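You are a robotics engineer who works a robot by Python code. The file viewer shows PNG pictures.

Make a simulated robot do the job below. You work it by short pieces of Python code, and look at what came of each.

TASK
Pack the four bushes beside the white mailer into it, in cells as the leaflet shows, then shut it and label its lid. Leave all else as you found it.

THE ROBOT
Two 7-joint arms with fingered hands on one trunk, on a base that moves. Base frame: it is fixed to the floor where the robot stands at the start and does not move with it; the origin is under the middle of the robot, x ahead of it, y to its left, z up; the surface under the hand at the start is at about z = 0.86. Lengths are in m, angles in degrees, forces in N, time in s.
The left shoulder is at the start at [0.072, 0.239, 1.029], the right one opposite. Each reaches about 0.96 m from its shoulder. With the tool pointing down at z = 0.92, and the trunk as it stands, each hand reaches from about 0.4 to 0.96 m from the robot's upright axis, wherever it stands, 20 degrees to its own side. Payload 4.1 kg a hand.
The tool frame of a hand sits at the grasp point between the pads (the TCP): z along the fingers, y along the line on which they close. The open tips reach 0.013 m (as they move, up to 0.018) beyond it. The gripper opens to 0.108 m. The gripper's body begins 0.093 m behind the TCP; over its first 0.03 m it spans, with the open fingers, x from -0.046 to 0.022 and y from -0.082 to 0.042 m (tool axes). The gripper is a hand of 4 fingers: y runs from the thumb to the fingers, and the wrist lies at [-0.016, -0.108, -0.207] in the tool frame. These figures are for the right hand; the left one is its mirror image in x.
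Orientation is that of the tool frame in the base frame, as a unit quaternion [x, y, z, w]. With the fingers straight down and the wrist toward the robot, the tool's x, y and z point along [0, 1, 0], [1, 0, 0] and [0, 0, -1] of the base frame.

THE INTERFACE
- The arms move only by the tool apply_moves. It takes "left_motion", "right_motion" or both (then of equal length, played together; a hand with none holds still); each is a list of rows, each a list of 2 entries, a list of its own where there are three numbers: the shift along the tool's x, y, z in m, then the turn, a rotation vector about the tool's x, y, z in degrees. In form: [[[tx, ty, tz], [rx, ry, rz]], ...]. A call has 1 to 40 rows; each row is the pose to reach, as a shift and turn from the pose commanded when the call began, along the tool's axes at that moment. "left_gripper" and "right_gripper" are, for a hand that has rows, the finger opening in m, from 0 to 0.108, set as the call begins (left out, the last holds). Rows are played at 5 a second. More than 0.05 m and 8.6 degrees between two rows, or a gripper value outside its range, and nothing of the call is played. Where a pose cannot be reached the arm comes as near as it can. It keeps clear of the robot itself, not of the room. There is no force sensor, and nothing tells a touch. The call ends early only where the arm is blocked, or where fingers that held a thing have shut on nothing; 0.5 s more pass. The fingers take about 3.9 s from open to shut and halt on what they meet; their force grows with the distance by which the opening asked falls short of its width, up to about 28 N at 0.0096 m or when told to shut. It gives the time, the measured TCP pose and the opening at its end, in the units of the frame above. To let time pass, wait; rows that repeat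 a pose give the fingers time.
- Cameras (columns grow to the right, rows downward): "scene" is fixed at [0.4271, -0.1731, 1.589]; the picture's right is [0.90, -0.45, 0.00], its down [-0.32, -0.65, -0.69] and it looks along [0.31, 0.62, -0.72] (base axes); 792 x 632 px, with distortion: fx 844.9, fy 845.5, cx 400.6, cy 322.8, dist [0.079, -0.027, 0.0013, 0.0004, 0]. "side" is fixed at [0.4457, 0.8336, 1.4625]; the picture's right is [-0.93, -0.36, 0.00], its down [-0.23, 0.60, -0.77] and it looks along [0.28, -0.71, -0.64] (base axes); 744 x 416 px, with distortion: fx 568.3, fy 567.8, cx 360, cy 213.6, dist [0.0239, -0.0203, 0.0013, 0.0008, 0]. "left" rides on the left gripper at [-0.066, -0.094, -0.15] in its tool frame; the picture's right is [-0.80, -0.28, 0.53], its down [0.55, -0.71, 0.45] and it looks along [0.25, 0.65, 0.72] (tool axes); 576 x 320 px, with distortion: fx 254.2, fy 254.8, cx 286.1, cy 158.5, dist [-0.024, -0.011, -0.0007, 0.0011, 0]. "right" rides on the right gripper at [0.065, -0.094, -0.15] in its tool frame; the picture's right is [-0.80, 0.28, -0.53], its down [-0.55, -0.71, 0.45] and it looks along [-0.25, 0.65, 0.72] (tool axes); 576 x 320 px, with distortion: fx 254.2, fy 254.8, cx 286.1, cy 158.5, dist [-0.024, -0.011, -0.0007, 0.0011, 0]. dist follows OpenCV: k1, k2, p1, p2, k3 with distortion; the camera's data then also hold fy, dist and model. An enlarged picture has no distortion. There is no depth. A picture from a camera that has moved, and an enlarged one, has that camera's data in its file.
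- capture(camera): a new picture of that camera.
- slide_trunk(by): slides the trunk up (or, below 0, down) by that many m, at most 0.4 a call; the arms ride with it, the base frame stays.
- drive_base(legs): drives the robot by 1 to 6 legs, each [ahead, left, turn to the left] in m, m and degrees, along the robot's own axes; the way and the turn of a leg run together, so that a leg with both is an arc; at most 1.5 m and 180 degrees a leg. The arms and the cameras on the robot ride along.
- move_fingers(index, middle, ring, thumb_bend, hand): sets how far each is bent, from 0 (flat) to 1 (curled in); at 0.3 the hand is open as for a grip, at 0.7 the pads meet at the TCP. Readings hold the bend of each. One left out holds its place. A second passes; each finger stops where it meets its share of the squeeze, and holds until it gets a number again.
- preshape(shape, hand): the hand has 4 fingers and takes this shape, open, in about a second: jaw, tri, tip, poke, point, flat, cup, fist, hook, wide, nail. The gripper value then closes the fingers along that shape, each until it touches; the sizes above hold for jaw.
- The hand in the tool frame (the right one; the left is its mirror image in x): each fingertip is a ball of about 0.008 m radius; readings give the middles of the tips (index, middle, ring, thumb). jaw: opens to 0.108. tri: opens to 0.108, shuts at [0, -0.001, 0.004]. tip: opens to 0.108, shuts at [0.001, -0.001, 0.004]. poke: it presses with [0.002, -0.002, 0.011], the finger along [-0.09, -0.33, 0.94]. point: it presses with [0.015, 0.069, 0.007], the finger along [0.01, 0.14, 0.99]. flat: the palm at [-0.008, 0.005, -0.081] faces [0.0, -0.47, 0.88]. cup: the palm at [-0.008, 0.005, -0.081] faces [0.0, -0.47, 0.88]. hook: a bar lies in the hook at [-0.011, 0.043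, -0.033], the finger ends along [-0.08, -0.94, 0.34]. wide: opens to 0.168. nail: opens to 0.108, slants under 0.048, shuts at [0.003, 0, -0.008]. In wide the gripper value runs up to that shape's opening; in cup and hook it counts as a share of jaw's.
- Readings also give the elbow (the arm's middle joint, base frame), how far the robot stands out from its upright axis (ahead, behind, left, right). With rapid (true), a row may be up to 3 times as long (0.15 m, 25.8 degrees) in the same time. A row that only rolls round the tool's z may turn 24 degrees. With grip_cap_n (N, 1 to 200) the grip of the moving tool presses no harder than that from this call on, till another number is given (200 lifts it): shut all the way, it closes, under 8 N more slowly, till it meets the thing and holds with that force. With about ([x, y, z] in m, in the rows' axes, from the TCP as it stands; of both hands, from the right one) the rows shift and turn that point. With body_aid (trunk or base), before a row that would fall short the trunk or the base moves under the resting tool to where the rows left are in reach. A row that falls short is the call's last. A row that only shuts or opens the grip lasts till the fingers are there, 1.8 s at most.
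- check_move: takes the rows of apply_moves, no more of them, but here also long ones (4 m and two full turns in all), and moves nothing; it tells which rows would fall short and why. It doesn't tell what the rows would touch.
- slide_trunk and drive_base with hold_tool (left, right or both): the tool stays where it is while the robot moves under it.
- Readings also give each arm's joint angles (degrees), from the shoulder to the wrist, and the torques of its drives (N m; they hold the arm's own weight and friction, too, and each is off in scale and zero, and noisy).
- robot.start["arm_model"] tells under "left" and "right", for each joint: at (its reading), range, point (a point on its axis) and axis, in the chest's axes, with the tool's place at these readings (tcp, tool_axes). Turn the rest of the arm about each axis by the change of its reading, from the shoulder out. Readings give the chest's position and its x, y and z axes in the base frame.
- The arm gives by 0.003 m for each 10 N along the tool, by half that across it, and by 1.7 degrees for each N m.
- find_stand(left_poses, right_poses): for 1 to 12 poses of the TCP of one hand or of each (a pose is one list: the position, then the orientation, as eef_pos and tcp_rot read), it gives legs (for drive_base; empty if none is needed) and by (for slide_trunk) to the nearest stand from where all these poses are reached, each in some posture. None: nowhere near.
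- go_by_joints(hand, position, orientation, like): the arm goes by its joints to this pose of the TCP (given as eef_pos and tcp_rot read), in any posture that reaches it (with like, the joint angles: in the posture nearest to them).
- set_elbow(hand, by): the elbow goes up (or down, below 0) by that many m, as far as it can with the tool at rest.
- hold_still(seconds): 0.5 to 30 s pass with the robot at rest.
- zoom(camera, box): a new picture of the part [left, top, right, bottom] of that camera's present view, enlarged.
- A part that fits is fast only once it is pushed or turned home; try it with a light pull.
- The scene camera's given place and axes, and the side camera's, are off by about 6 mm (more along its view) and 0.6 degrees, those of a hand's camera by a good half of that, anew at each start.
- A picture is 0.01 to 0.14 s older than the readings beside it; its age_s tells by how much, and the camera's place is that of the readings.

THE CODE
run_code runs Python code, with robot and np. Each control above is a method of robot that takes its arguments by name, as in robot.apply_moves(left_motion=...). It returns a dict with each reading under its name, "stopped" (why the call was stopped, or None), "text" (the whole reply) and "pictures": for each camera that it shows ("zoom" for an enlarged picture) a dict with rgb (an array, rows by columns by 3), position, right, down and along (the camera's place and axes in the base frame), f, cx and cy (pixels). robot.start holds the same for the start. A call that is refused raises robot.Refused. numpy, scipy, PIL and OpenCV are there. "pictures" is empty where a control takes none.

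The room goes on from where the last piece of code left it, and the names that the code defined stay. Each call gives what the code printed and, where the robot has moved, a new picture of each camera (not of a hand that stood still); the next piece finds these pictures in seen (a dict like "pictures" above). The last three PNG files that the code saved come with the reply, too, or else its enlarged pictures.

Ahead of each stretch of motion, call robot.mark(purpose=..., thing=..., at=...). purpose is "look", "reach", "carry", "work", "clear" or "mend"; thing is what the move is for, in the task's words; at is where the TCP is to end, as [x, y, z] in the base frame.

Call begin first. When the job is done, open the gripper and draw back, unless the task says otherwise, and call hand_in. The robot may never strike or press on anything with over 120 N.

Request:
begin()

```text
The code runs in /workdir/runs/start0.
clock: 0.0
left_eef_pos: [0.4589, 0.5177, 1.0136]
left_tcp_rot: [0.707, 0.707, -0.002, 0.0]
left_gripper_width: 0.1078
left_shape: jaw
left_bend: [0.3, 0.3, 0.3, 0.3]
left_fingertips: [[-0.009, 0.0606, 0.0037], [0.0109, 0.0607, 0.0036], [0.0277, 0.0617, -0.0006], [0.0074, -0.0613, 0.0021]]
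left_joint angles: [4.7, 80.9, 36.7, 125.6, 85.2, -97.9, 31.2]
left_joint torques: [10.24, 16.84, 7.6, -1.65, -0.92, 0.86, 0.03]
left_elbow: [0.1134, 0.6206, 0.9914]
right_eef_pos: [0.5611, 0.0276, 0.9942]
right_tcp_rot: [0.707, 0.707, -0.001, 0.0]
right_gripper_width: 0.1078
right_shape: jaw
right_bend: [0.3, 0.3, 0.3, 0.3]
right_fingertips: [[0.009, 0.0608, 0.0045], [-0.0101, 0.0616, 0.0039], [-0.0281, 0.0625, -0.0004], [-0.007, -0.0617, 0.0023]]
right_joint angles: [103.2, 40.4, -65.9, 100.5, -106.3, 93.6, -99.3]
right_joint torques: [28.86, 4.17, 13.37, -1.55, -0.12, -0.23, 0.08]
right_elbow: [0.4414, -0.3217, 1.1825]
trunk travel left (down, up): [-0.535, 0.405]
robot x, y, heading: [-0.0019, -0.0014, -0.1]
stands out: [0.643, 0.289, 0.697, 0.381]
chest position: [0.0026, 0.0025, 1.0286]
chest axes: [[1.0, 0.0, -0.0033], [0.0, 1.0, -0.002], [0.0033, 0.002, 1.0]]
at 0 s; pictures: scene, right, left, side
```

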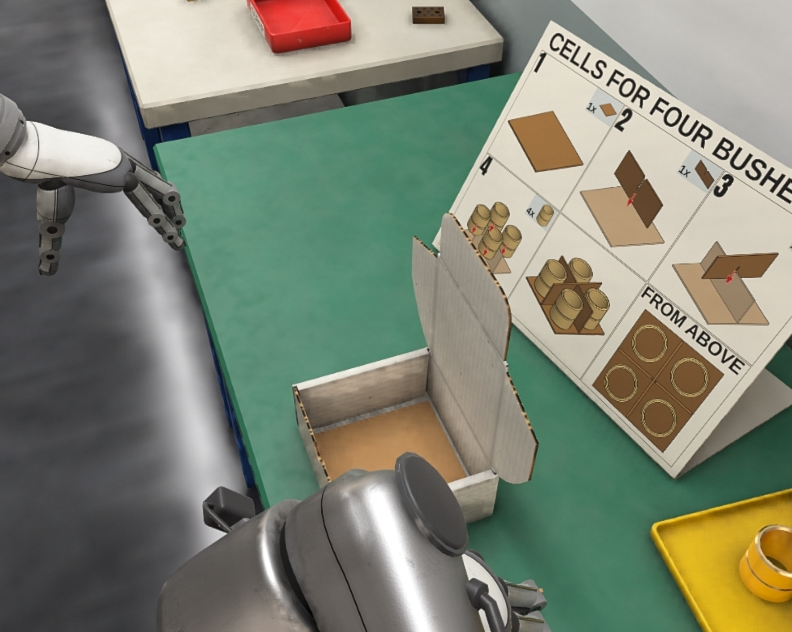

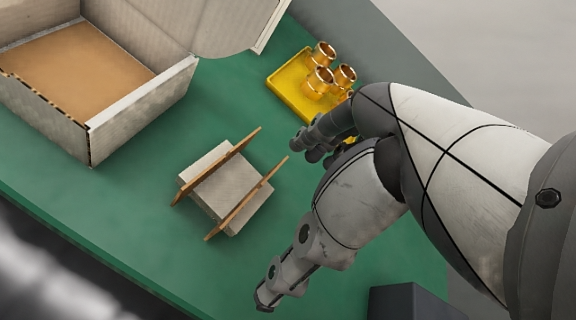

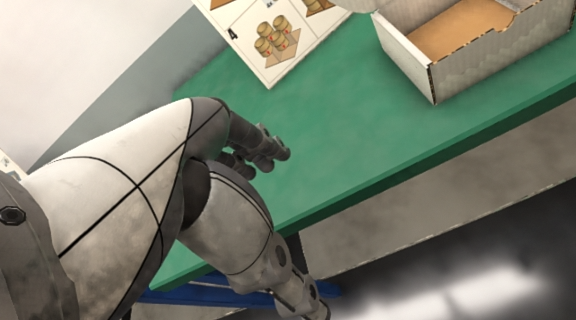

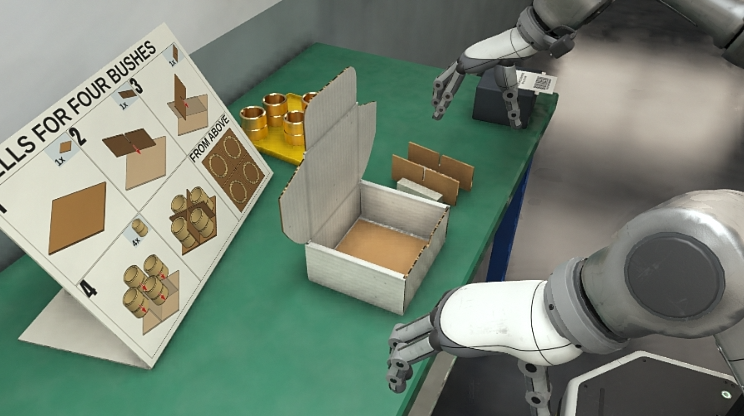

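```python
from PIL import Image
import cv2
print(robot.start.keys())
for k,v in robot.start['pictures'].items():
    print(k,{a:(b if a!='rgb' else b.shape) for a,b in v.items()})
print(robot.start['arm_model'])
def Z(cam,box,name):
    r=robot.zoom(camera=cam,box=box)
    p=r['pictures']['zoom']
    Image.fromarray(p['rgb']).save(name+'.png')
    print(name,p['rgb'].shape,p['f'],p['cx'],p['cy'])
    return p
z1=Z('scene',[420,10,792,480],'z1')
z2=Z('side',[0,10,290,380],'z2')
z3=Z('side',[260,50,490,330],'z3')
```

```text
dict_keys(['stopped', 'text', 'clock', 'left_eef_pos', 'left_tcp_rot', 'left_gripper_width', 'left_shape', 'left_bend', 'left_fingertips', 'left_joint angles', 'left_joint torques', 'left_elbow', 'right_eef_pos', 'right_tcp_rot', 'right_gripper_width', 'right_shape', 'right_bend', 'right_fingertips', 'right_joint angles', 'right_joint torques', 'right_elbow', 'trunk travel left (down, up)', 'robot x, y, heading', 'stands out', 'chest position', 'chest axes', 'pictures', 'arm_model'])
scene {'position': array([ 0.4271, -0.1731,  1.589 ]), 'right': array([ 0.895 , -0.4461,  0.    ]), 'down': array([-0.323 , -0.6481, -0.6897]), 'along': array([ 0.3076,  0.6172, -0.7241]), 'f': 844.9, 'cx': 400.6, 'cy': 322.8, 'fy': 845.5, 'dist': array([ 0.079 , -0.027 ,  0.0013,  0.0004,  0.    ]), 'model': 'radial', 'age_s': 0.092, 'rgb': (632, 792, 3)}
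right {'position': array([0.4663, 0.0924, 1.1445]), 'right': array([ 0.2843, -0.7972,  0.5326]), 'down': array([-0.7061, -0.5499, -0.4463]), 'along': array([ 0.6486, -0.2492, -0.7192]), 'f': 254.2, 'cx': 286.1, 'cy': 158.5, 'fy': 254.8, 'dist': array([-0.024 , -0.011 , -0.0007,  0.0011,  0.    ]), 'model': 'radial', 'age_s': 0.045, 'rgb': (320, 576, 3)}
left {'position': array([0.3639, 0.4521, 1.1655]), 'right': array([-0.2829, -0.7986, -0.5312]), 'down': array([-0.7064,  0.5481, -0.4479]), 'along': array([ 0.6488,  0.2486, -0.7193]), 'f': 254.2, 'cx': 286.1, 'cy': 158.5, 'fy': 254.8, 'dist': array([-0.024 , -0.011 , -0.0007,  0.0011,  0.    ]), 'model': 'radial', 'age_s': 0.04, 'rgb': (320, 576, 3)}
side {'position': array([0.4457, 0.8336, 1.4625]), 'right': array([-0.9333, -0.3591,  0.    ]), 'down': array([-0.231 ,  0.6002, -0.7658]), 'along': array([ 0.275 , -0.7147, -0.6431]), 'f': 568.3, 'cx': 360.0, 'cy': 213.6, 'fy': 567.8, 'dist': array([ 0.0239, -0.0203,  0.0013,  0.0008,  0.    ]), 'model': 'radial', 'age_s': 0.12, 'rgb': (416, 744, 3)}
{'left': {'at': [4.71, 80.92, 36.74, 125.64, 85.23, -97.94, 31.21], 'range': [[-66.0, 170.0], [-23.0, 147.0], [-147.0, 147.0], [2.0, 144.0], [-164.0, 164.0], [-115.0, 115.0], [-172.0, 172.0]], 'point': [[0.0666, 0.1636, 0.0008], [0.0684, 0.2372, 0.0011], [0.0726, 0.3506, -0.0167], [0.1062, 0.6176, -0.0374], [0.1833, 0.5899, 0.0364], [0.3426, 0.5299, 0.1967], [0.3759, 0.5301, 0.1529]], 'axis': [[0.001, -0.9548, -0.2974], [0.9964, -0.0244, 0.0818], [-0.0369, -0.9873, 0.1543], [0.6577, -0.1402, -0.7401], [-0.5899, 0.5151, -0.6218], [-0.412, -0.8543, -0.3167], [-0.6063, -0.0024, 0.7952]], 'slides': [False, False, False, False, False, False, False], 'tcp': [0.452, 0.5143, -0.0097], 'tool_axes': [[-0.0001, 1.0, 0.003], [1.0, 0.0001,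 0.0056], [0.0056, 0.003, -1.0]]}, 'right': {'at': [103.21, 40.42, -65.92, 100.52, -106.3, 93.65, -99.29], 'range': [[-66.0, 170.0], [-23.0, 147.0], [-147.0, 147.0], [2.0, 144.0], [-164.0, 164.0], [-115.0, 115.0], [-172.0, 172.0]], 'point': [[0.0666, -0.1677, 0.0002], [0.0877, -0.2334, 0.0257], [0.1903, -0.2697, 0.0624], [0.4379, -0.3245, 0.1547], [0.4765, -0.2248, 0.1818], [0.4454, 0.0068, 0.1767], [0.4787, 0.0069, 0.133]], 'axis': [[-0.001, -0.9559, 0.2937], [0.2315, -0.2859, -0.9299], [0.8935, -0.3155, 0.3195], [-0.3684, -0.1082, 0.9234], [0.0892, 0.9845, 0.151], [-0.7849, 0.1628, -0.5979], [0.6063, 0.0024, -0.7952]], 'slides': [False, False, False, False, False, False, False], 'tcp': [0.5547, 0.0236, -0.0296], 'tool_axes': [[-0.0003, 1.0, 0.0028], [1.0, 0.0003, 0.0056], [0.0056, 0.0028, -1.0]]}}
z1 (632, 792, 3) 1145.4 248.8 420.0
z2 (417, 744, 3) 641.1 432.9 229.5
z3 (417, 744, 3) 846.2 349.7 243.5
at 0 s; pictures: z1.png, z2.png, z3.png
```

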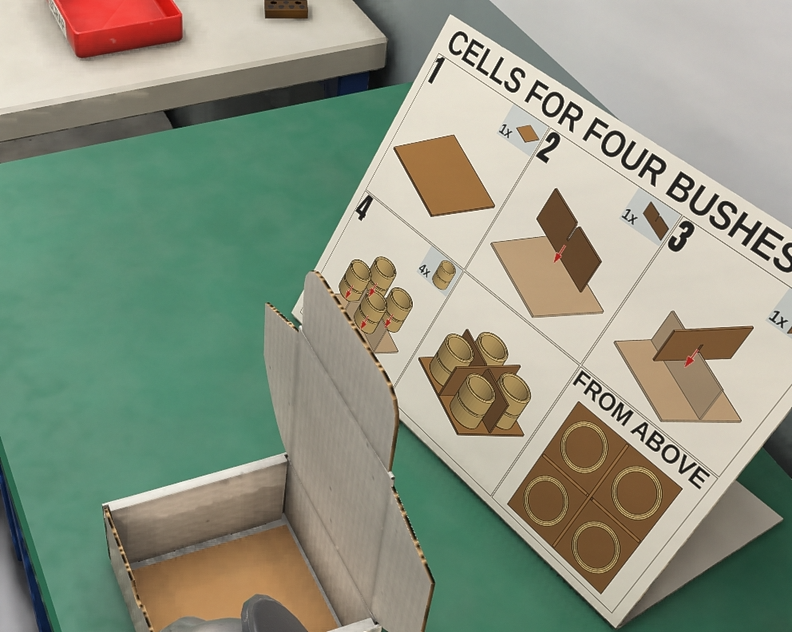

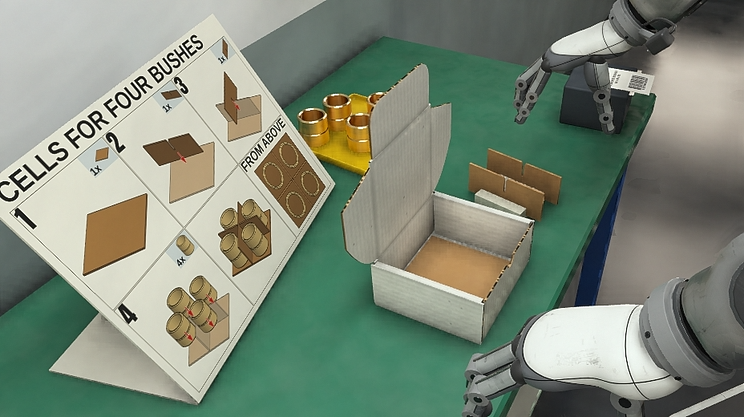

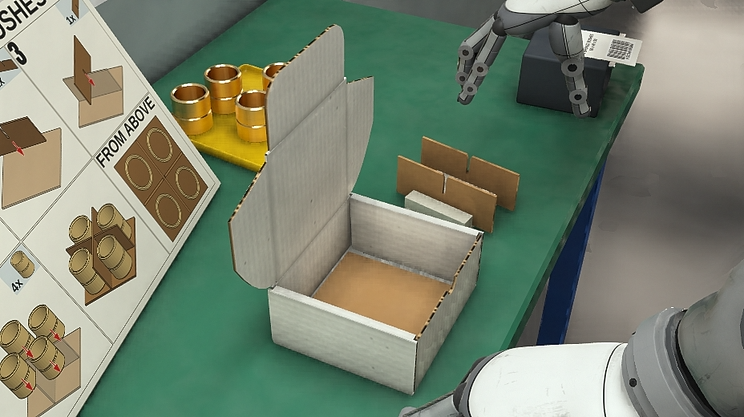

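```python
z4=Z('side',[375,130,490,215],'z4')
z5=Z('side',[455,50,575,135],'z5')
z6=Z('right',[150,115,310,255],'z6')
```

```text
z4 (417, 744, 3) 2785.5 17.1 409.9
z5 (417, 744, 3) 2788.2 -386.0 802.0
z6 (320, 576, 3) 574.6 417.1 98.9
at 0 s; pictures: z4.png, z5.png, z6.png
```

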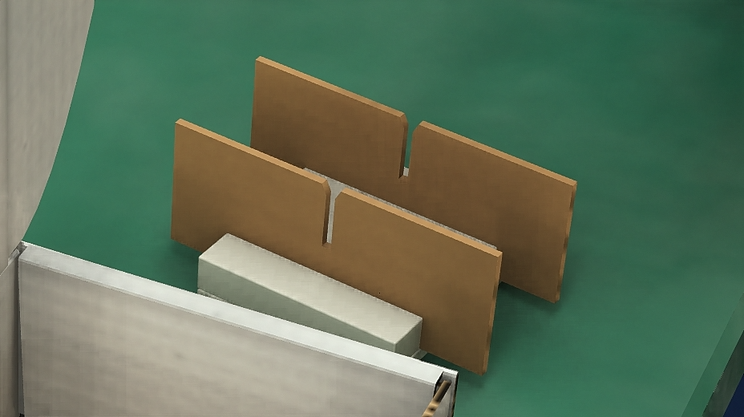

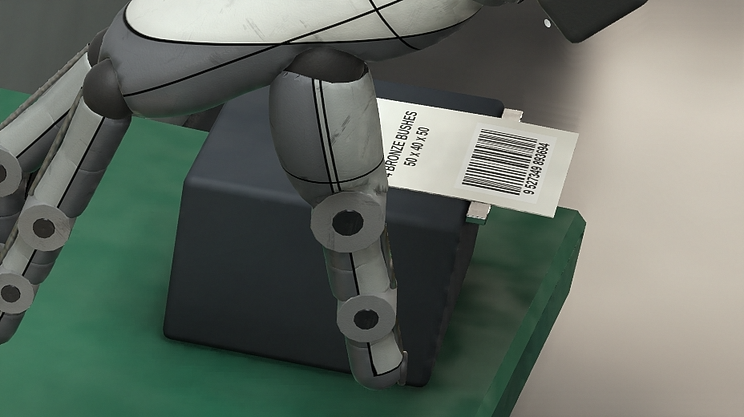

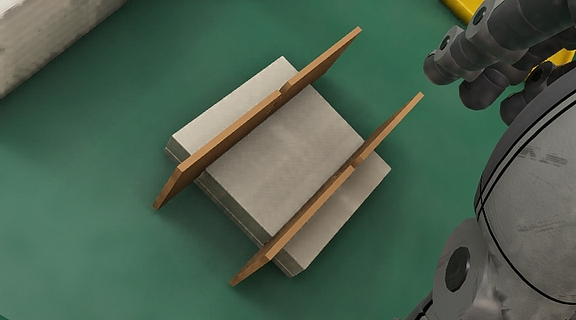

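```python
z7=Z('scene',[270,200,570,540],'z7')
z8=Z('side',[270,170,470,325],'z8')
z9=Z('side',[260,55,400,255],'z9')
```

```text
z7 (632, 792, 3) 1579.1 360.0 229.0
z8 (417, 744, 3) 1528.9 345.2 117.4
z9 (417, 744, 3) 1183.7 434.4 330.5
at 0 s; pictures: z7.png, z8.png, z9.png
```

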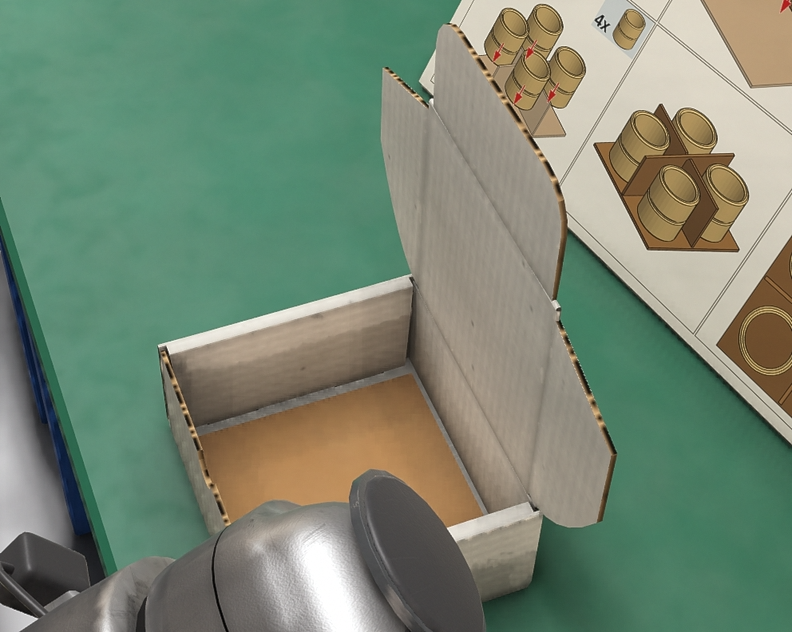

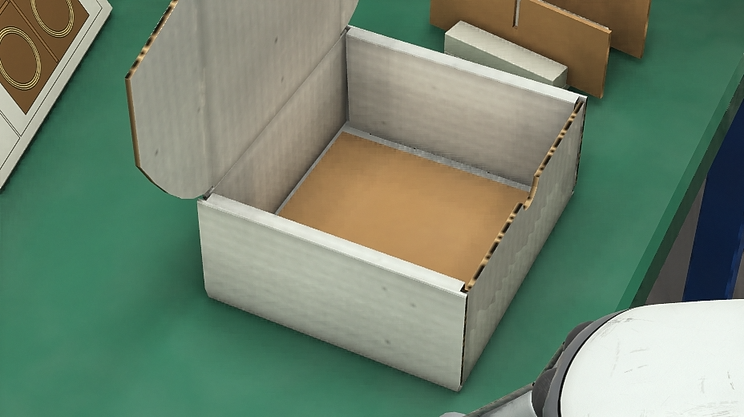

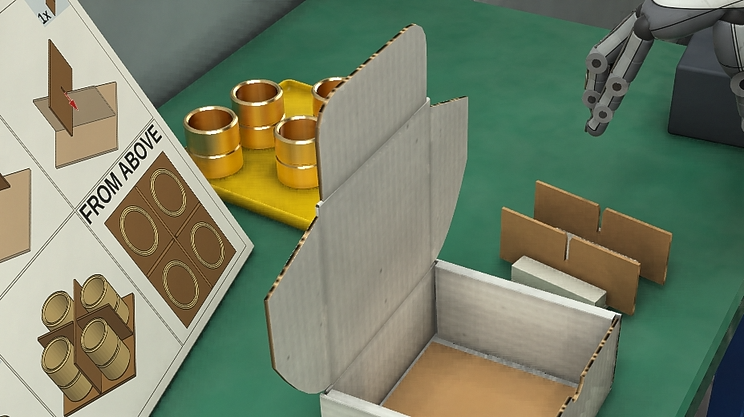

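```python
z10=Z('left',[340,0,576,130],'z10')
z11=Z('right',[0,0,300,180],'z11')
z12=Z('right',[255,25,385,135],'z12')
```

```text
z10 (320, 576, 3) 554.2 -117.6 380.0
z11 (320, 576, 3) 411.8 526.4 282.5
z12 (320, 576, 3) 732.5 189.3 387.6
at 0 s; pictures: z10.png, z11.png, z12.png
```

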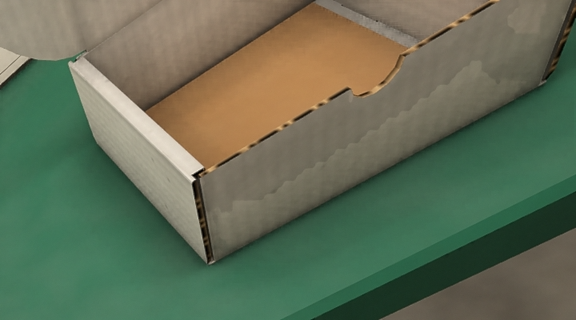

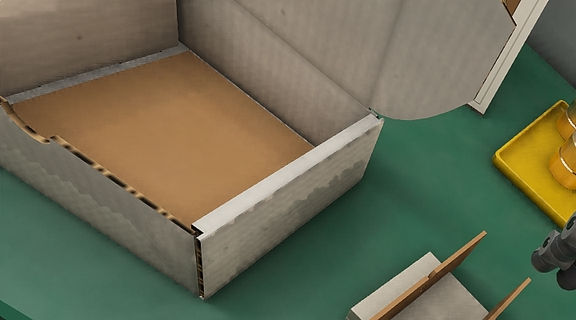

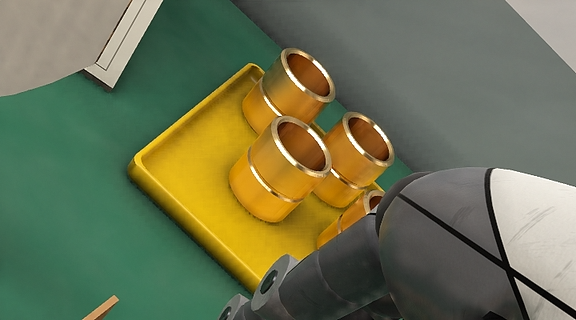

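```python
from scipy.spatial.transform import Rotation as Rot
np.set_printoptions(precision=4,suppress=True,linewidth=150)
def Rc(p): return np.array([p['right'],p['down'],p['along']]).T
def ray(p,u,v):
    fy=p.get('fy',p['f'])
    if 'dist' in p and p['dist'] is not None:
        K=np.array([[p['f'],0,p['cx']],[0,fy,p['cy']],[0,0,1]])
        x,y=cv2.undistortPoints(np.array([[[u,v]]],float),K,np.array(p['dist'],float))[0,0]
    else:
        x,y=(u-p['cx'])/p['f'],(v-p['cy'])/fy
    d=Rc(p)@np.array([x,y,1]); return np.array(p['position'],float),d/np.linalg.norm(d)
def proj(p,X):
    X=np.atleast_2d(np.array(X,float)); c=(X-p['position'])@Rc(p)
    x=c[:,0]/c[:,2]; y=c[:,1]/c[:,2]
    if 'dist' in p and p['dist'] is not None:
        k1,k2,p1,p2,k3=p['dist']; r2=x*x+y*y; s=1+k1*r2+k2*r2*r2+k3*r2**3
        x,y=x*s+2*p1*x*y+p2*(r2+2*x*x), y*s+p1*(r2+2*y*y)+2*p2*x*y
    return np.stack([p['f']*x+p['cx'],p.get('fy',p['f'])*y+p['cy']],1).squeeze()
def onz(p,u,v,z):
    o,d=ray(p,u,v); return o+d*(z-o[2])/d[2]
def tri(*obs):
    A=np.zeros((3,3));b=np.zeros(3);rs=[]
    for p,u,v in obs:
        o,d=ray(p,u,v);M=np.eye(3)-np.outer(d,d);A+=M;b+=M@o;rs.append((o,M))
    X=np.linalg.solve(A,b); return X,np.array([np.linalg.norm(M@(X-o)) for o,M in rs])
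print(z7.keys())
print('FL top',tri((z7,160,347),(z8,466,292),(z10,198,178)))
print('FL bot',tri((z8,460,391),(z10,211,264)))
print('FR top',tri((z8,586,97),(z11,199,236)))
print('FR bot',tri((z8,574,192),(z11,202,298),(z10,545,84)))
print('BL top',tri((z7,412,276),(z8,198,201),(z10,69,62)))
print('BR top',tri((z7,541,511),(z8,349,27),(z11,383,119)))
print('BR bot',tri((z7,531,586),(z11,361,179)))
print('flap tip L',tri((z7,386,67),(z9,268,299)))
print('flap tip R',tri((z7,615,455),(z9,468,97)))
print('lid corner L',tri((z7,431,102),(z9,319,206)))
print('lid corner R',tri((z7,557,305),(z9,428,99)))
print('div A top back',tri((z4,179,121),(z6,360,28)))
print('div A top front',tri((z4,500,253),(z6,179,170)))
print('div A bot front',tri((z4,485,373),(z6,156,208)))
print('div B top back',tri((z4,258,58),(z6,421,94)))
print('div B top front',tri((z4,575,183),(z6,268,256)))
print('div B bot front',tri((z4,558,302),(z6,232,285)))
```

```text
dict_keys(['position', 'right', 'down', 'along', 'f', 'cx', 'cy', 'age_s', 'rgb'])
FL top (array([0.5681, 0.3473, 0.9376]), array([0.0039, 0.0036, 0.0064]))
FL bot (array([0.573 , 0.339 , 0.8535]), array([0.0005, 0.0005]))
FR top (array([0.5594, 0.179 , 0.9327]), array([0.004, 0.004]))
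FR bot (array([0.5572, 0.1788, 0.8607]), array([0.0019, 0.0065, 0.0048]))
BL top (array([0.7137, 0.3347, 0.9356]), array([0.0031, 0.0031, 0.0051]))
BR top (array([0.6995, 0.1684, 0.9369]), array([0.0049, 0.0031, 0.0065]))
BR bot (array([0.6889, 0.1596, 0.8903]), array([0.0026, 0.0026]))
flap tip L (array([0.7191, 0.3836, 1.0508]), array([0.0007, 0.0007]))
flap tip R (array([0.6934, 0.124 , 1.0486]), array([0.0003, 0.0003]))
lid corner L (array([0.7134, 0.3242, 1.0768]), array([0.0001, 0.0001]))
lid corner R (array([0.6998, 0.1853, 1.0773]), array([0.0001, 0.0001]))
div A top back (array([0.6842, 0.0615, 0.9196]), array([0.0029, 0.0029]))
div A top front (array([0.5635, 0.0959, 0.9183]), array([0.0033, 0.0033]))
div A bot front (array([0.5639, 0.0952, 0.8675]), array([0.0042, 0.0042]))
div B top back (array([0.6698, 0.0151, 0.9204]), array([0.0025, 0.0025]))
div B top front (array([0.5498, 0.049 , 0.9192]), array([0.0041, 0.0041]))
div B bot front (array([0.5497, 0.0475, 0.8672]), array([0.0044, 0.0044]))
at 0 s; pictures: none, as the robot has not moved
```

```python
from PIL import ImageDraw
SZ={'scene':(792,632),'side':(744,416),'left':(576,320),'right':(576,320)}
cur={k:v for k,v in robot.start['pictures'].items()}
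def zoom_at(cam,X,zf=6,uv=None):
    W,H=SZ[cam]
    u,v=proj(cur[cam],X) if uv is None else uv
    w,h=W/zf,H/zf
    l=min(max(u-w/2,0),W-w);t=min(max(v-h/2,0),H-h)
    p=robot.zoom(camera=cam,box=[int(round(l)),int(round(t)),int(round(l+w)),int(round(t+h))])['pictures']['zoom']
    p['cam']=cam
    return p
for p,c in [(z1,'scene'),(z2,'side'),(z3,'side'),(z4,'side'),(z5,'side'),(z6,'right'),(z7,'scene'),(z8,'side'),(z9,'side'),(z10,'left'),(z11,'right'),(z12,'right')]: p['cam']=c
for c in cur: cur[c]['cam']=c
CORR={c:np.zeros(6) for c in SZ}
def C(p,corr=None):
    k=(corr or CORR)[p['cam']]
    R=Rc(p); U,_,Vt=np.linalg.svd(R); R=U@Vt
    q=dict(p); q['position']=p['position']+R@k[:3]; R2=R@Rot.from_rotvec(k[3:]).as_matrix()
    q['right'],q['down'],q['along']=R2.T
    return q
TILES={}
def tiles(items,name,half=0.015,T=300,cols=4):
    rows=(len(items)+cols-1)//cols
    im=Image.new('RGB',(cols*T,rows*T))
    out=[]
    for i,(cam,pn,X) in enumerate(items):
        p=zoom_at(cam,X); q=C(p)
        u,v=proj(q,X); dep=(np.array(X)-q['position'])@q['along']
        s=(half*p['f']/dep)/(T/2)
        M=np.array([[s,0,u-s*T/2],[0,s,v-s*T/2]])
        t=cv2.warpAffine(p['rgb'],M,(T,T),flags=cv2.INTER_CUBIC|cv2.WARP_INVERSE_MAP)
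        ox,oy=(i%cols)*T,(i//cols)*T
        ti=Image.fromarray(t);d=ImageDraw.Draw(ti)
        d.text((4,3),f'{i} {cam} {pn}',fill=(255,255,0))
        d.rectangle([0,0,T-1,T-1],outline=(0,0,0))
        d.ellipse([T/2-1.5,T/2-1.5,T/2+1.5,T/2+1.5],fill=(255,0,0))
        im.paste(ti,(ox,oy)); out.append((p,pn,M,ox,oy))
    im.save(name+'.png');TILES[name]=out
OBS=[]
def addobs(name,d):
    for i,(x,y) in d.items():
        p,pn,M,ox,oy=TILES[name][i]
        u,v=M@np.array([x-ox,y-oy,1]); OBS.append((pn,{k:w for k,w in p.items() if k!='rgb'},u,v))
P0=dict(FLt=[.568,.345,.936],BLt=[.7137,.3347,.9356],BRt=[.6995,.1684,.9369],FRt=[.556,.180,.935],FLb=[.570,.343,.86],FRb=[.556,.18,.86],
 wL=[.7191,.3836,1.0508],wR=[.6934,.124,1.0486],lL=[.7134,.3242,1.0768],lR=[.6998,.1853,1.0773])
tiles([(c,n,P0[n]) for n,cs in [('FLt',['scene','side','left']),('FLb',['side']),('BLt',['scene','side','left']),('FLb',['left']),('BRt',['scene','side','right']),('FRb',['left'])] for c in cs],'t1',half=0.018)
tiles([(c,n,P0[n]) for n,cs in [('FRt',['side','right']),('FRb',['side','right']),('wL',['scene','side']),('wR',['scene','side']),('lL',['scene','side']),('lR',['scene','side'])] for c in cs],'t2',half=0.018)
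```

```text
at 0 s; pictures: t1.png, t2.png
```

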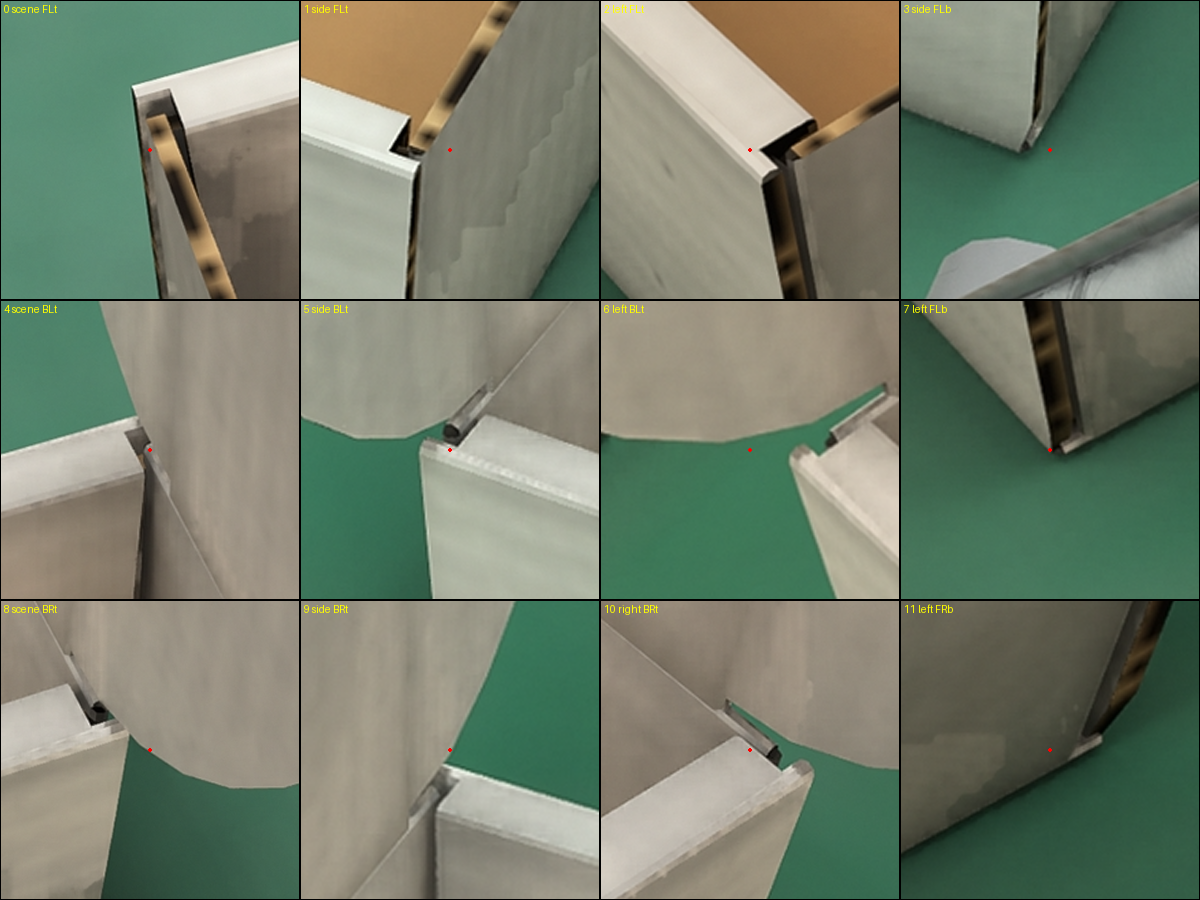

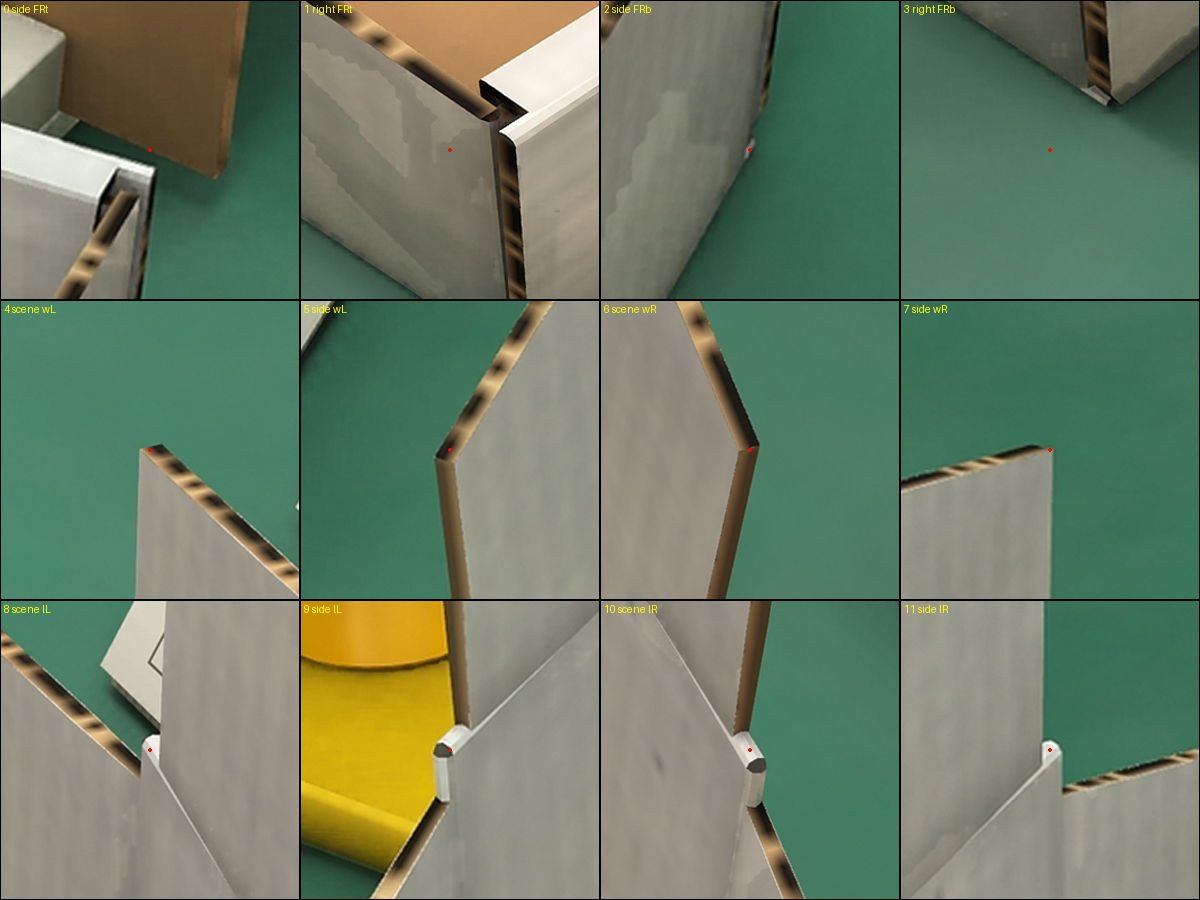

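```python
def addn(name,d):
    for pn,lst in d.items():
        for (x,y) in lst:
            T=TILES[name]
            tsz=T[1][3]-T[0][3] if len(T)>1 and T[1][3]!=T[0][3] else 10000
            for p,_,M,ox,oy in T:
                if ox<=x<ox+tsz and oy<=y<oy+tsz:
                    u,v=M@np.array([x-ox,y-oy,1]); OBS.append((pn,{k:w for k,w in p.items() if k!='rgb'},u,v))
addn('t1',dict(FLw=[(147,120),(421,153),(801,161)],FLo=[(134,88),(416,164),(770,175)],BLo=[(136,419),(427,442),(799,450)],BRo=[(123,727),(447,768),(806,765)],
 BRi=[(69,685),(737,737),(437,808)],FLi=[(410,116),(812,120),(183,128)],FLb=[(1029,146),(1065,448)],FRb=[(1101,740)],BLi=[(143,467),(486,416)]))
addn('t2',dict(FRw=[(137,196),(489,122)],FRo=[(153,170),(507,135)],FRi=[(98,199),(482,80)],wL=[(140,450),(455,460)],wR=[(739,450),(1053,451)],lL=[(150,741),(443,750)],lR=[(756,766),(1053,749)],FRb=[(1111,102),(752,144)]))
P0.update(Atb=[0.6842,0.0615,0.9196],Atf=[0.5635,0.0959,0.9183],Abf=[0.5639,0.0952,0.8675],Btb=[0.6698,0.0151,0.9204],Btf=[0.5498,0.049,0.9192],Bbf=[0.5497,0.0475,0.8672])
tiles([(c,n,P0[n]) for n in ['Atb','Atf','Abf','Btb','Btf','Bbf'] for c in ['side','right']],'t3',half=0.015)
P0['LfR']=tri((cur['scene'],675,478),(cur['side'],273,173))[0]
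P0['LfL']=tri((cur['scene'],433,243),(cur['side'],152,368))[0]
P0['LfTR']=onz(cur['side'],163,22,1.1)
P0['TabL']=onz(cur['scene'],157,144,.86)
P0['Tray1']=tri((cur['scene'],653,527),(cur['right'],265,81))[0]
print(P0)
tiles([(c,n,P0[n]) for n,cs in [('LfR',['scene','side','right']),('LfL',['scene','side','left']),('TabL',['scene','left']),('Tray1',['scene','right'])] for c in cs],'t4',half=0.025)
```

```text
{'FLt': [0.568, 0.345, 0.936], 'BLt': [0.7137, 0.3347, 0.9356], 'BRt': [0.6995, 0.1684, 0.9369], 'FRt': [0.556, 0.18, 0.935], 'FLb': [0.57, 0.343, 0.86], 'FRb': [0.556, 0.18, 0.86], 'wL': [0.7191, 0.3836, 1.0508], 'wR': [0.6934, 0.124, 1.0486], 'lL': [0.7134, 0.3242, 1.0768], 'lR': [0.6998, 0.1853, 1.0773], 'Atb': [0.6842, 0.0615, 0.9196], 'Atf': [0.5635, 0.0959, 0.9183], 'Abf': [0.5639, 0.0952, 0.8675], 'Btb': [0.6698, 0.0151, 0.9204], 'Btf': [0.5498, 0.049, 0.9192], 'Bbf': [0.5497, 0.0475, 0.8672], 'LfR': array([0.8812, 0.1282, 0.8715]), 'LfL': array([0.829 , 0.5423, 0.8753]), 'LfTR': array([1.0813, 0.0878, 1.1   ]), 'TabL': array([0.5775, 0.935 , 0.86  ]), 'Tray1': array([0.8188, 0.0877, 0.883 ])}
at 0 s; pictures: t3.png, t4.png
```

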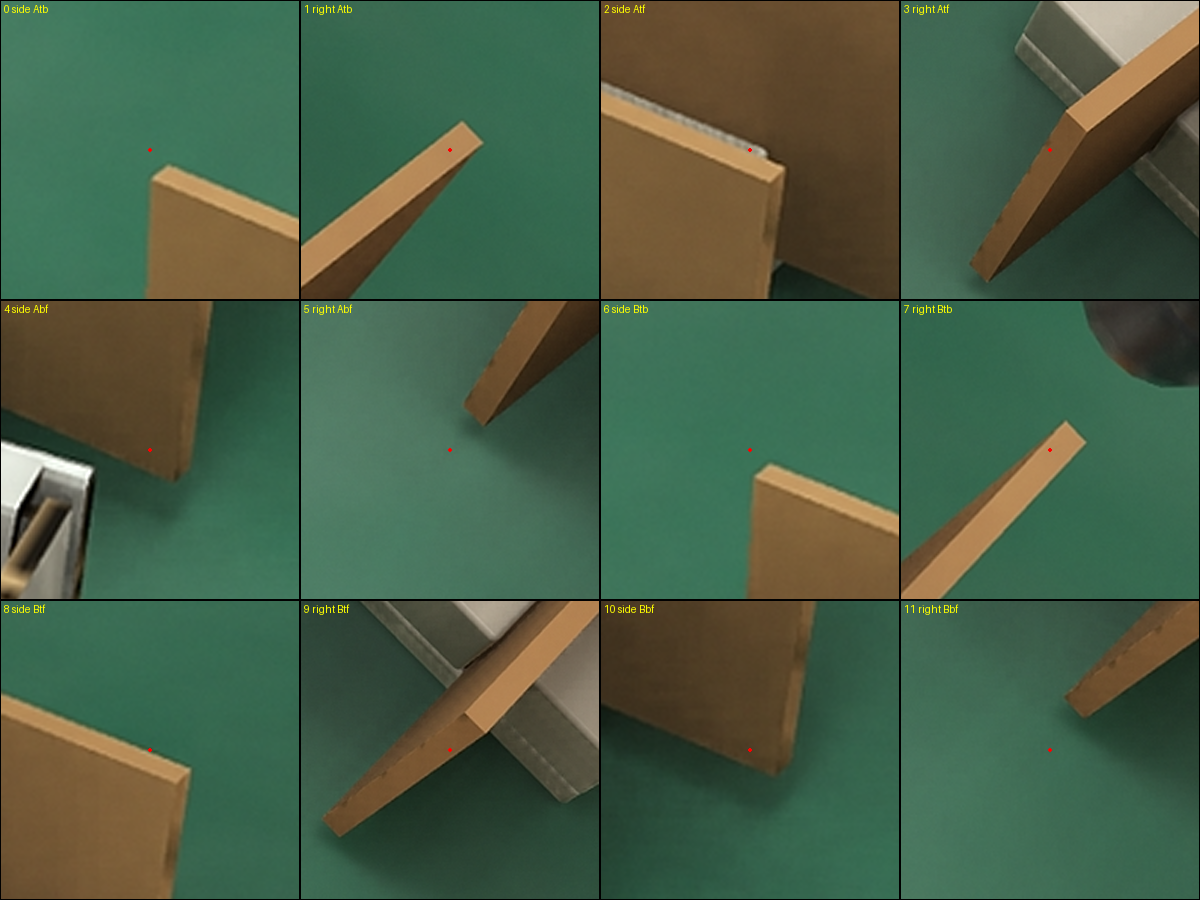

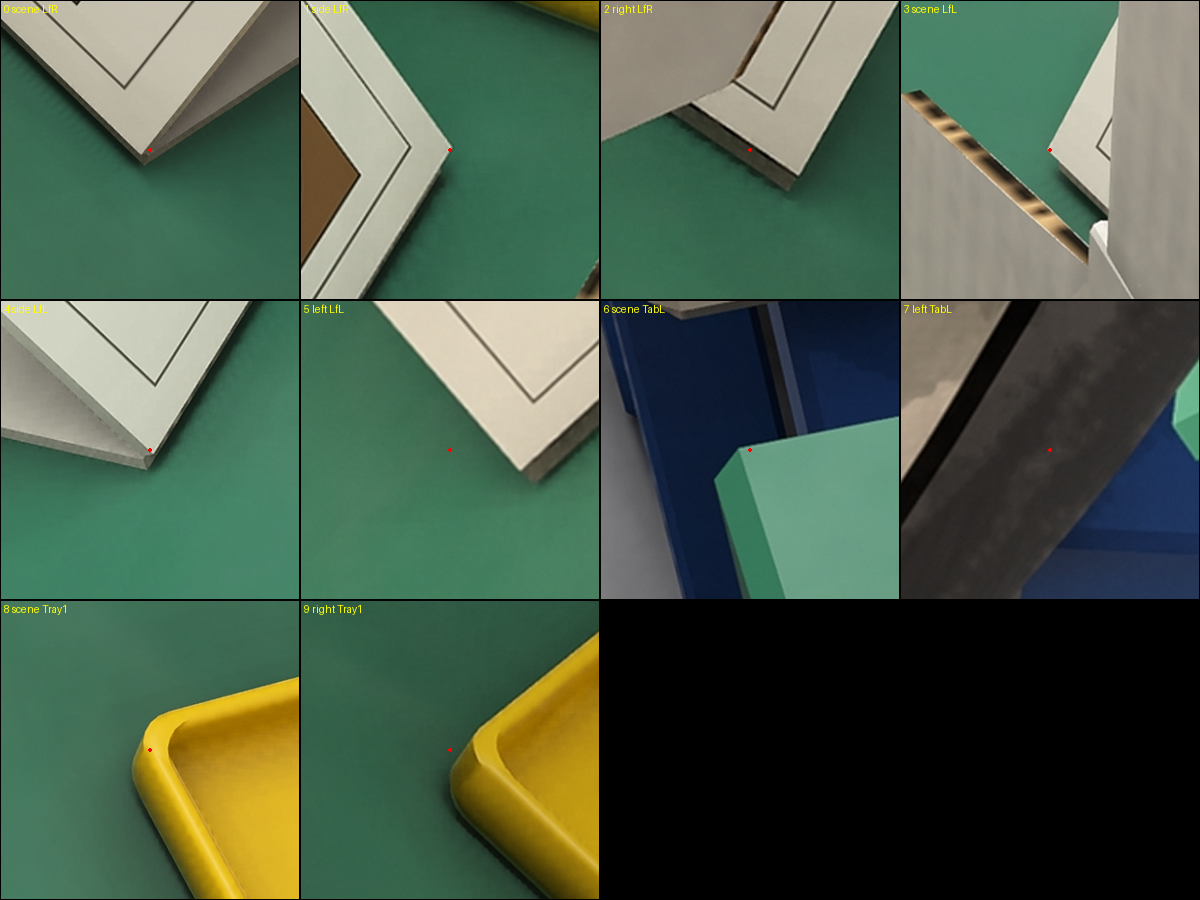

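```python
addn('t3',dict(Atb=[(160,172),(473,132)],Atf=[(777,175),(1076,121)],Abf=[(182,475),(475,415)],Btb=[(762,471),(1076,431)],Btf=[(184,777),(476,722)],Bbf=[(783,769),(1075,708)]))
addn('t4',dict(LfRi=[(124,88),(410,147),(773,108)],LfR=[(144,154),(451,148),(798,176)],LfLi=[(1097,147),(155,386),(534,402)],LfL=[(1049,149),(152,454),(521,471)]))
from scipy.optimize import least_squares
KNOWN={}   # name -> (X, sigma)
def BA(extra=None,verbose=True):
    global PT
    names=sorted({o[0] for o in OBS if o[0] in KNOWN or sum(1 for q in OBS if q[0]==o[0])>1})
    obs=[o for o in OBS if o[0] in names]
    cams=list(SZ)
    X0=[KNOWN[n][0] if n in KNOWN else tri(*[(C(p),u,v) for m,p,u,v in obs if m==n])[0] for n in names]
    pre=[]
    for n,p,u,v in obs:
        R=Rc(p);U,_,Vt=np.linalg.svd(R);R=U@Vt
        o,d=ray(p,u,v); pre.append((names.index(n),cams.index(p['cam']),o,R,np.linalg.solve(Rc(p),d)))
    I=np.array([q[0] for q in pre]);J=np.array([q[1] for q in pre]);O=np.array([q[2] for q in pre]);RR=np.array([q[3] for q in pre]);D=np.array([q[4] for q in pre]);D/=np.linalg.norm(D,axis=1)[:,None]
    def err(x):
        k=x[:24].reshape(4,6);X=x[24:].reshape(-1,3)
        dR=Rot.from_rotvec(k[:,3:]).as_matrix()
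        o=O+np.einsum('nij,nj->ni',RR,k[J,:3]); d=np.einsum('nij,njk,nk->ni',RR,dR[J],D)
        return np.cross(X[I]-o,d)
    def f(x):
        k=x[:24].reshape(4,6);X=x[24:].reshape(-1,3)
        r=[err(x).ravel()/0.0005]
        for i,c in enumerate(cams):
            s=1 if c in('scene','side') else .6
            r+= [k[i,:3]/(np.array([.004,.004,.007])*s),k[i,3:]/(np.radians(.45)*s)]
        for n,(Xk,sg) in KNOWN.items():
            if n in names: r.append((X[names.index(n)]-Xk)/sg)
        if extra: r.append(np.array(extra(dict(zip(names,X)))))
        return np.concatenate(r)
    s=least_squares(f,np.concatenate([np.concatenate([CORR[c] for c in cams]),np.ravel(X0)]),loss='soft_l1',f_scale=2,x_scale=0.001)
    for i,c in enumerate(cams): CORR[c]=s.x[6*i:6*i+6].copy()
    PT=dict(zip(names,s.x[24:].reshape(-1,3)))
    e=np.linalg.norm(err(s.x),axis=1)
    for c in cams: print(c,CORR[c][:3]*1000,np.degrees(CORR[c][3:]))
    if verbose:
        for i,n in enumerate(names): print(n,PT[n],np.round(e[I==i]*1000,1))
def ex(P):
    r=[]
    for g in (['FLo','BLo','BRo','FRo'],['FLb','FRb'],['Atb','Atf','Btb','Btf'],['LfR','LfL'],['wL','wR'],['lL','lR']):
        z=np.array([P[n][2] for n in g]); r+=list((z-z.mean())/0.0004)
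    return r
BA(ex)
h1=Z('scene',[0,100,200,290],'h1');h1['cam']='scene'
h2=Z('side',[425,15,585,135],'h2');h2['cam']='side'
h3=Z('side',[375,265,600,416],'h3');h3['cam']='side'
```

```text
scene [ 2.6276  0.3738 -2.1788] [-0.4719  0.2972 -0.4629]
side [1.7965 1.282  1.6361] [ 0.0701 -0.241  -0.1188]
left [-2.4807 -3.1239  3.1863] [-0.019  -0.1725  0.0655]
right [-1.8175  3.2521 -3.9784] [-0.1136 -0.0876  0.0516]
Abf [0.5629 0.096  0.8655] [0.1 0.1]
Atb [0.686  0.0605 0.9156] [0. 0.]
Atf [0.5629 0.0963 0.9156] [0. 0.]
BLi [0.7157 0.3241 0.9309] [0.1 0.1]
BLo [0.7194 0.3314 0.9313] [0.8 0.6 0.3]
BRi [0.7013 0.1734 0.9308] [0.1 0.1 0.1]
BRo [0.7036 0.1654 0.9312] [0.3 0.6 0.3]
Bbf [0.5489 0.0479 0.8655] [0. 0.]
Btb [0.6721 0.0124 0.9157] [0.1 0.1]
Btf [0.549  0.048  0.9156] [0.1 0.1]
FLb [0.5738 0.3442 0.8609] [0.2 0.2]
FLi [0.5765 0.3373 0.9309] [0.1 0.1 0. ]
FLo [0.5732 0.3452 0.9313] [0.2 0.3 0.4]
FLw [0.5735 0.3413 0.9295] [0.1 0.3 0.2]
FRb [0.5582 0.1801 0.8609] [0.1 0.1 0.3]
FRi [0.5623 0.1869 0.9307] [0.1 0.1]
FRo [0.5574 0.1798 0.9312] [0.1 0.1]
FRw [0.5584 0.183  0.9295] [0. 0.]
LfL [0.8354 0.5383 0.8643] [0.2 0.1 0.1]
LfLi [0.8397 0.5296 0.8701] [0.1 0.2 0.1]
LfR [0.8885 0.1208 0.8644] [0.1 0.1 0.1]
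LfRi [0.8902 0.1303 0.8705] [0.2 0.2 0. ]
lL [0.7181 0.3195 1.0718] [0. 0.]
lR [0.7044 0.1775 1.0718] [0. 0.]
wL [0.7225 0.379  1.044 ] [0. 0.]
wR [0.6974 0.1181 1.0441] [0.1 0.1]
h1 (632, 792, 3) 2836.7 1344.8 741.5
h2 (417, 744, 3) 1974.9 -130.0 689.6
h3 (417, 744, 3) 1572.5 20.9 -141.4
at 0 s; pictures: h1.png, h2.png, h3.png
```

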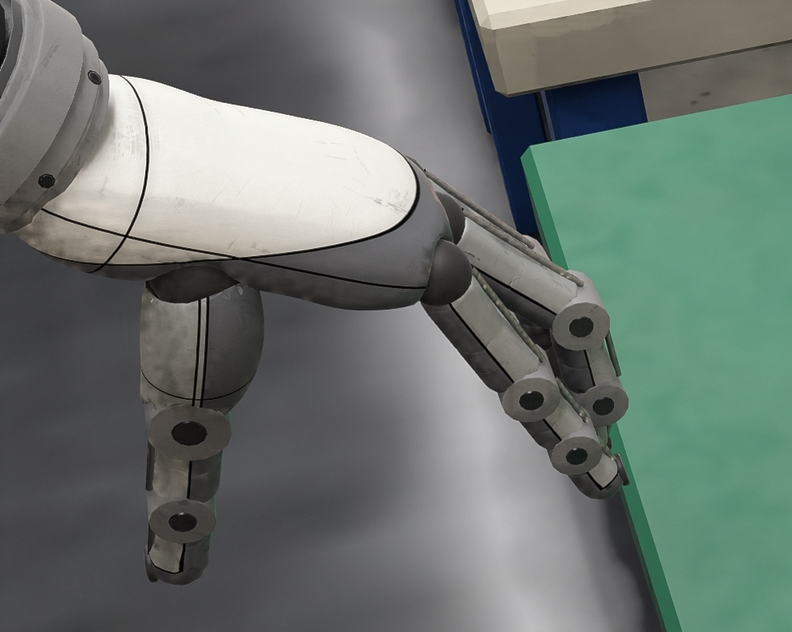

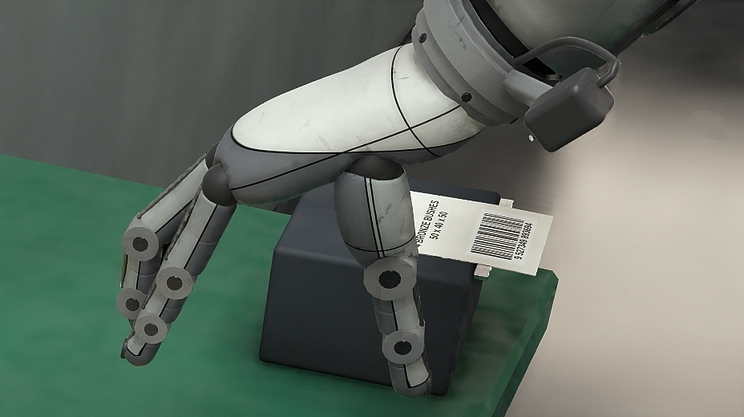

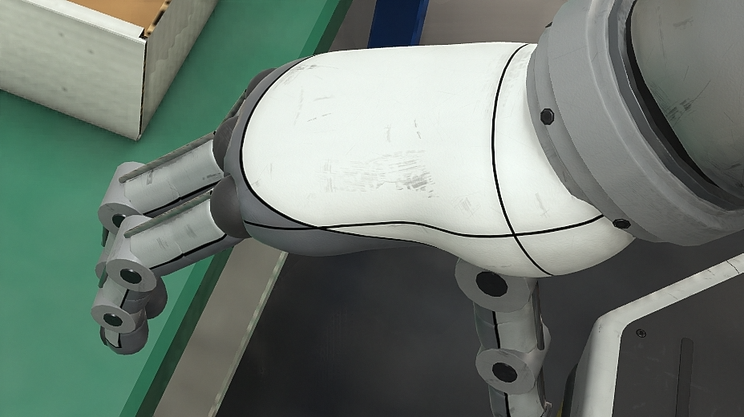

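```python
S=dict(robot.start)
def pose(h,s=None):
    s=s or S
    return np.array(s[h+'_eef_pos'],float),Rot.from_quat(s[h+'_tcp_rot']).as_matrix()
def tips(h,s=None):
    s=s or S
    p,R=pose(h,s); return p+np.array(s[h+'_fingertips'])@R.T
def tiptiles(items,name,half=0.018,T=300,r=0.008):
    tiles(items,name,half=half,T=T)
    im=Image.open(name+'.png');d=ImageDraw.Draw(im)
    for p,pn,M,ox,oy in TILES[name]:
        rr=r/half*T/2; d.ellipse([ox+T/2-rr,oy+T/2-rr,ox+T/2+rr,oy+T/2+rr],outline=(255,0,0))
    im.save(name+'.png')
tl,tr=tips('left'),tips('right')
tiptiles([('scene','Li',tl[0]),('scene','Lt',tl[3]),('side','Lr',tl[2]),('side','Ri',tr[0]),('side','Rt',tr[3]),('scene','Ri',tr[0]),('left','Li',tl[0]),('left','Lt',tl[3]),('right','Ri',tr[0]),('right','Rt',tr[3])],'t5')
```

```text
at 0 s; pictures: t5.png
```

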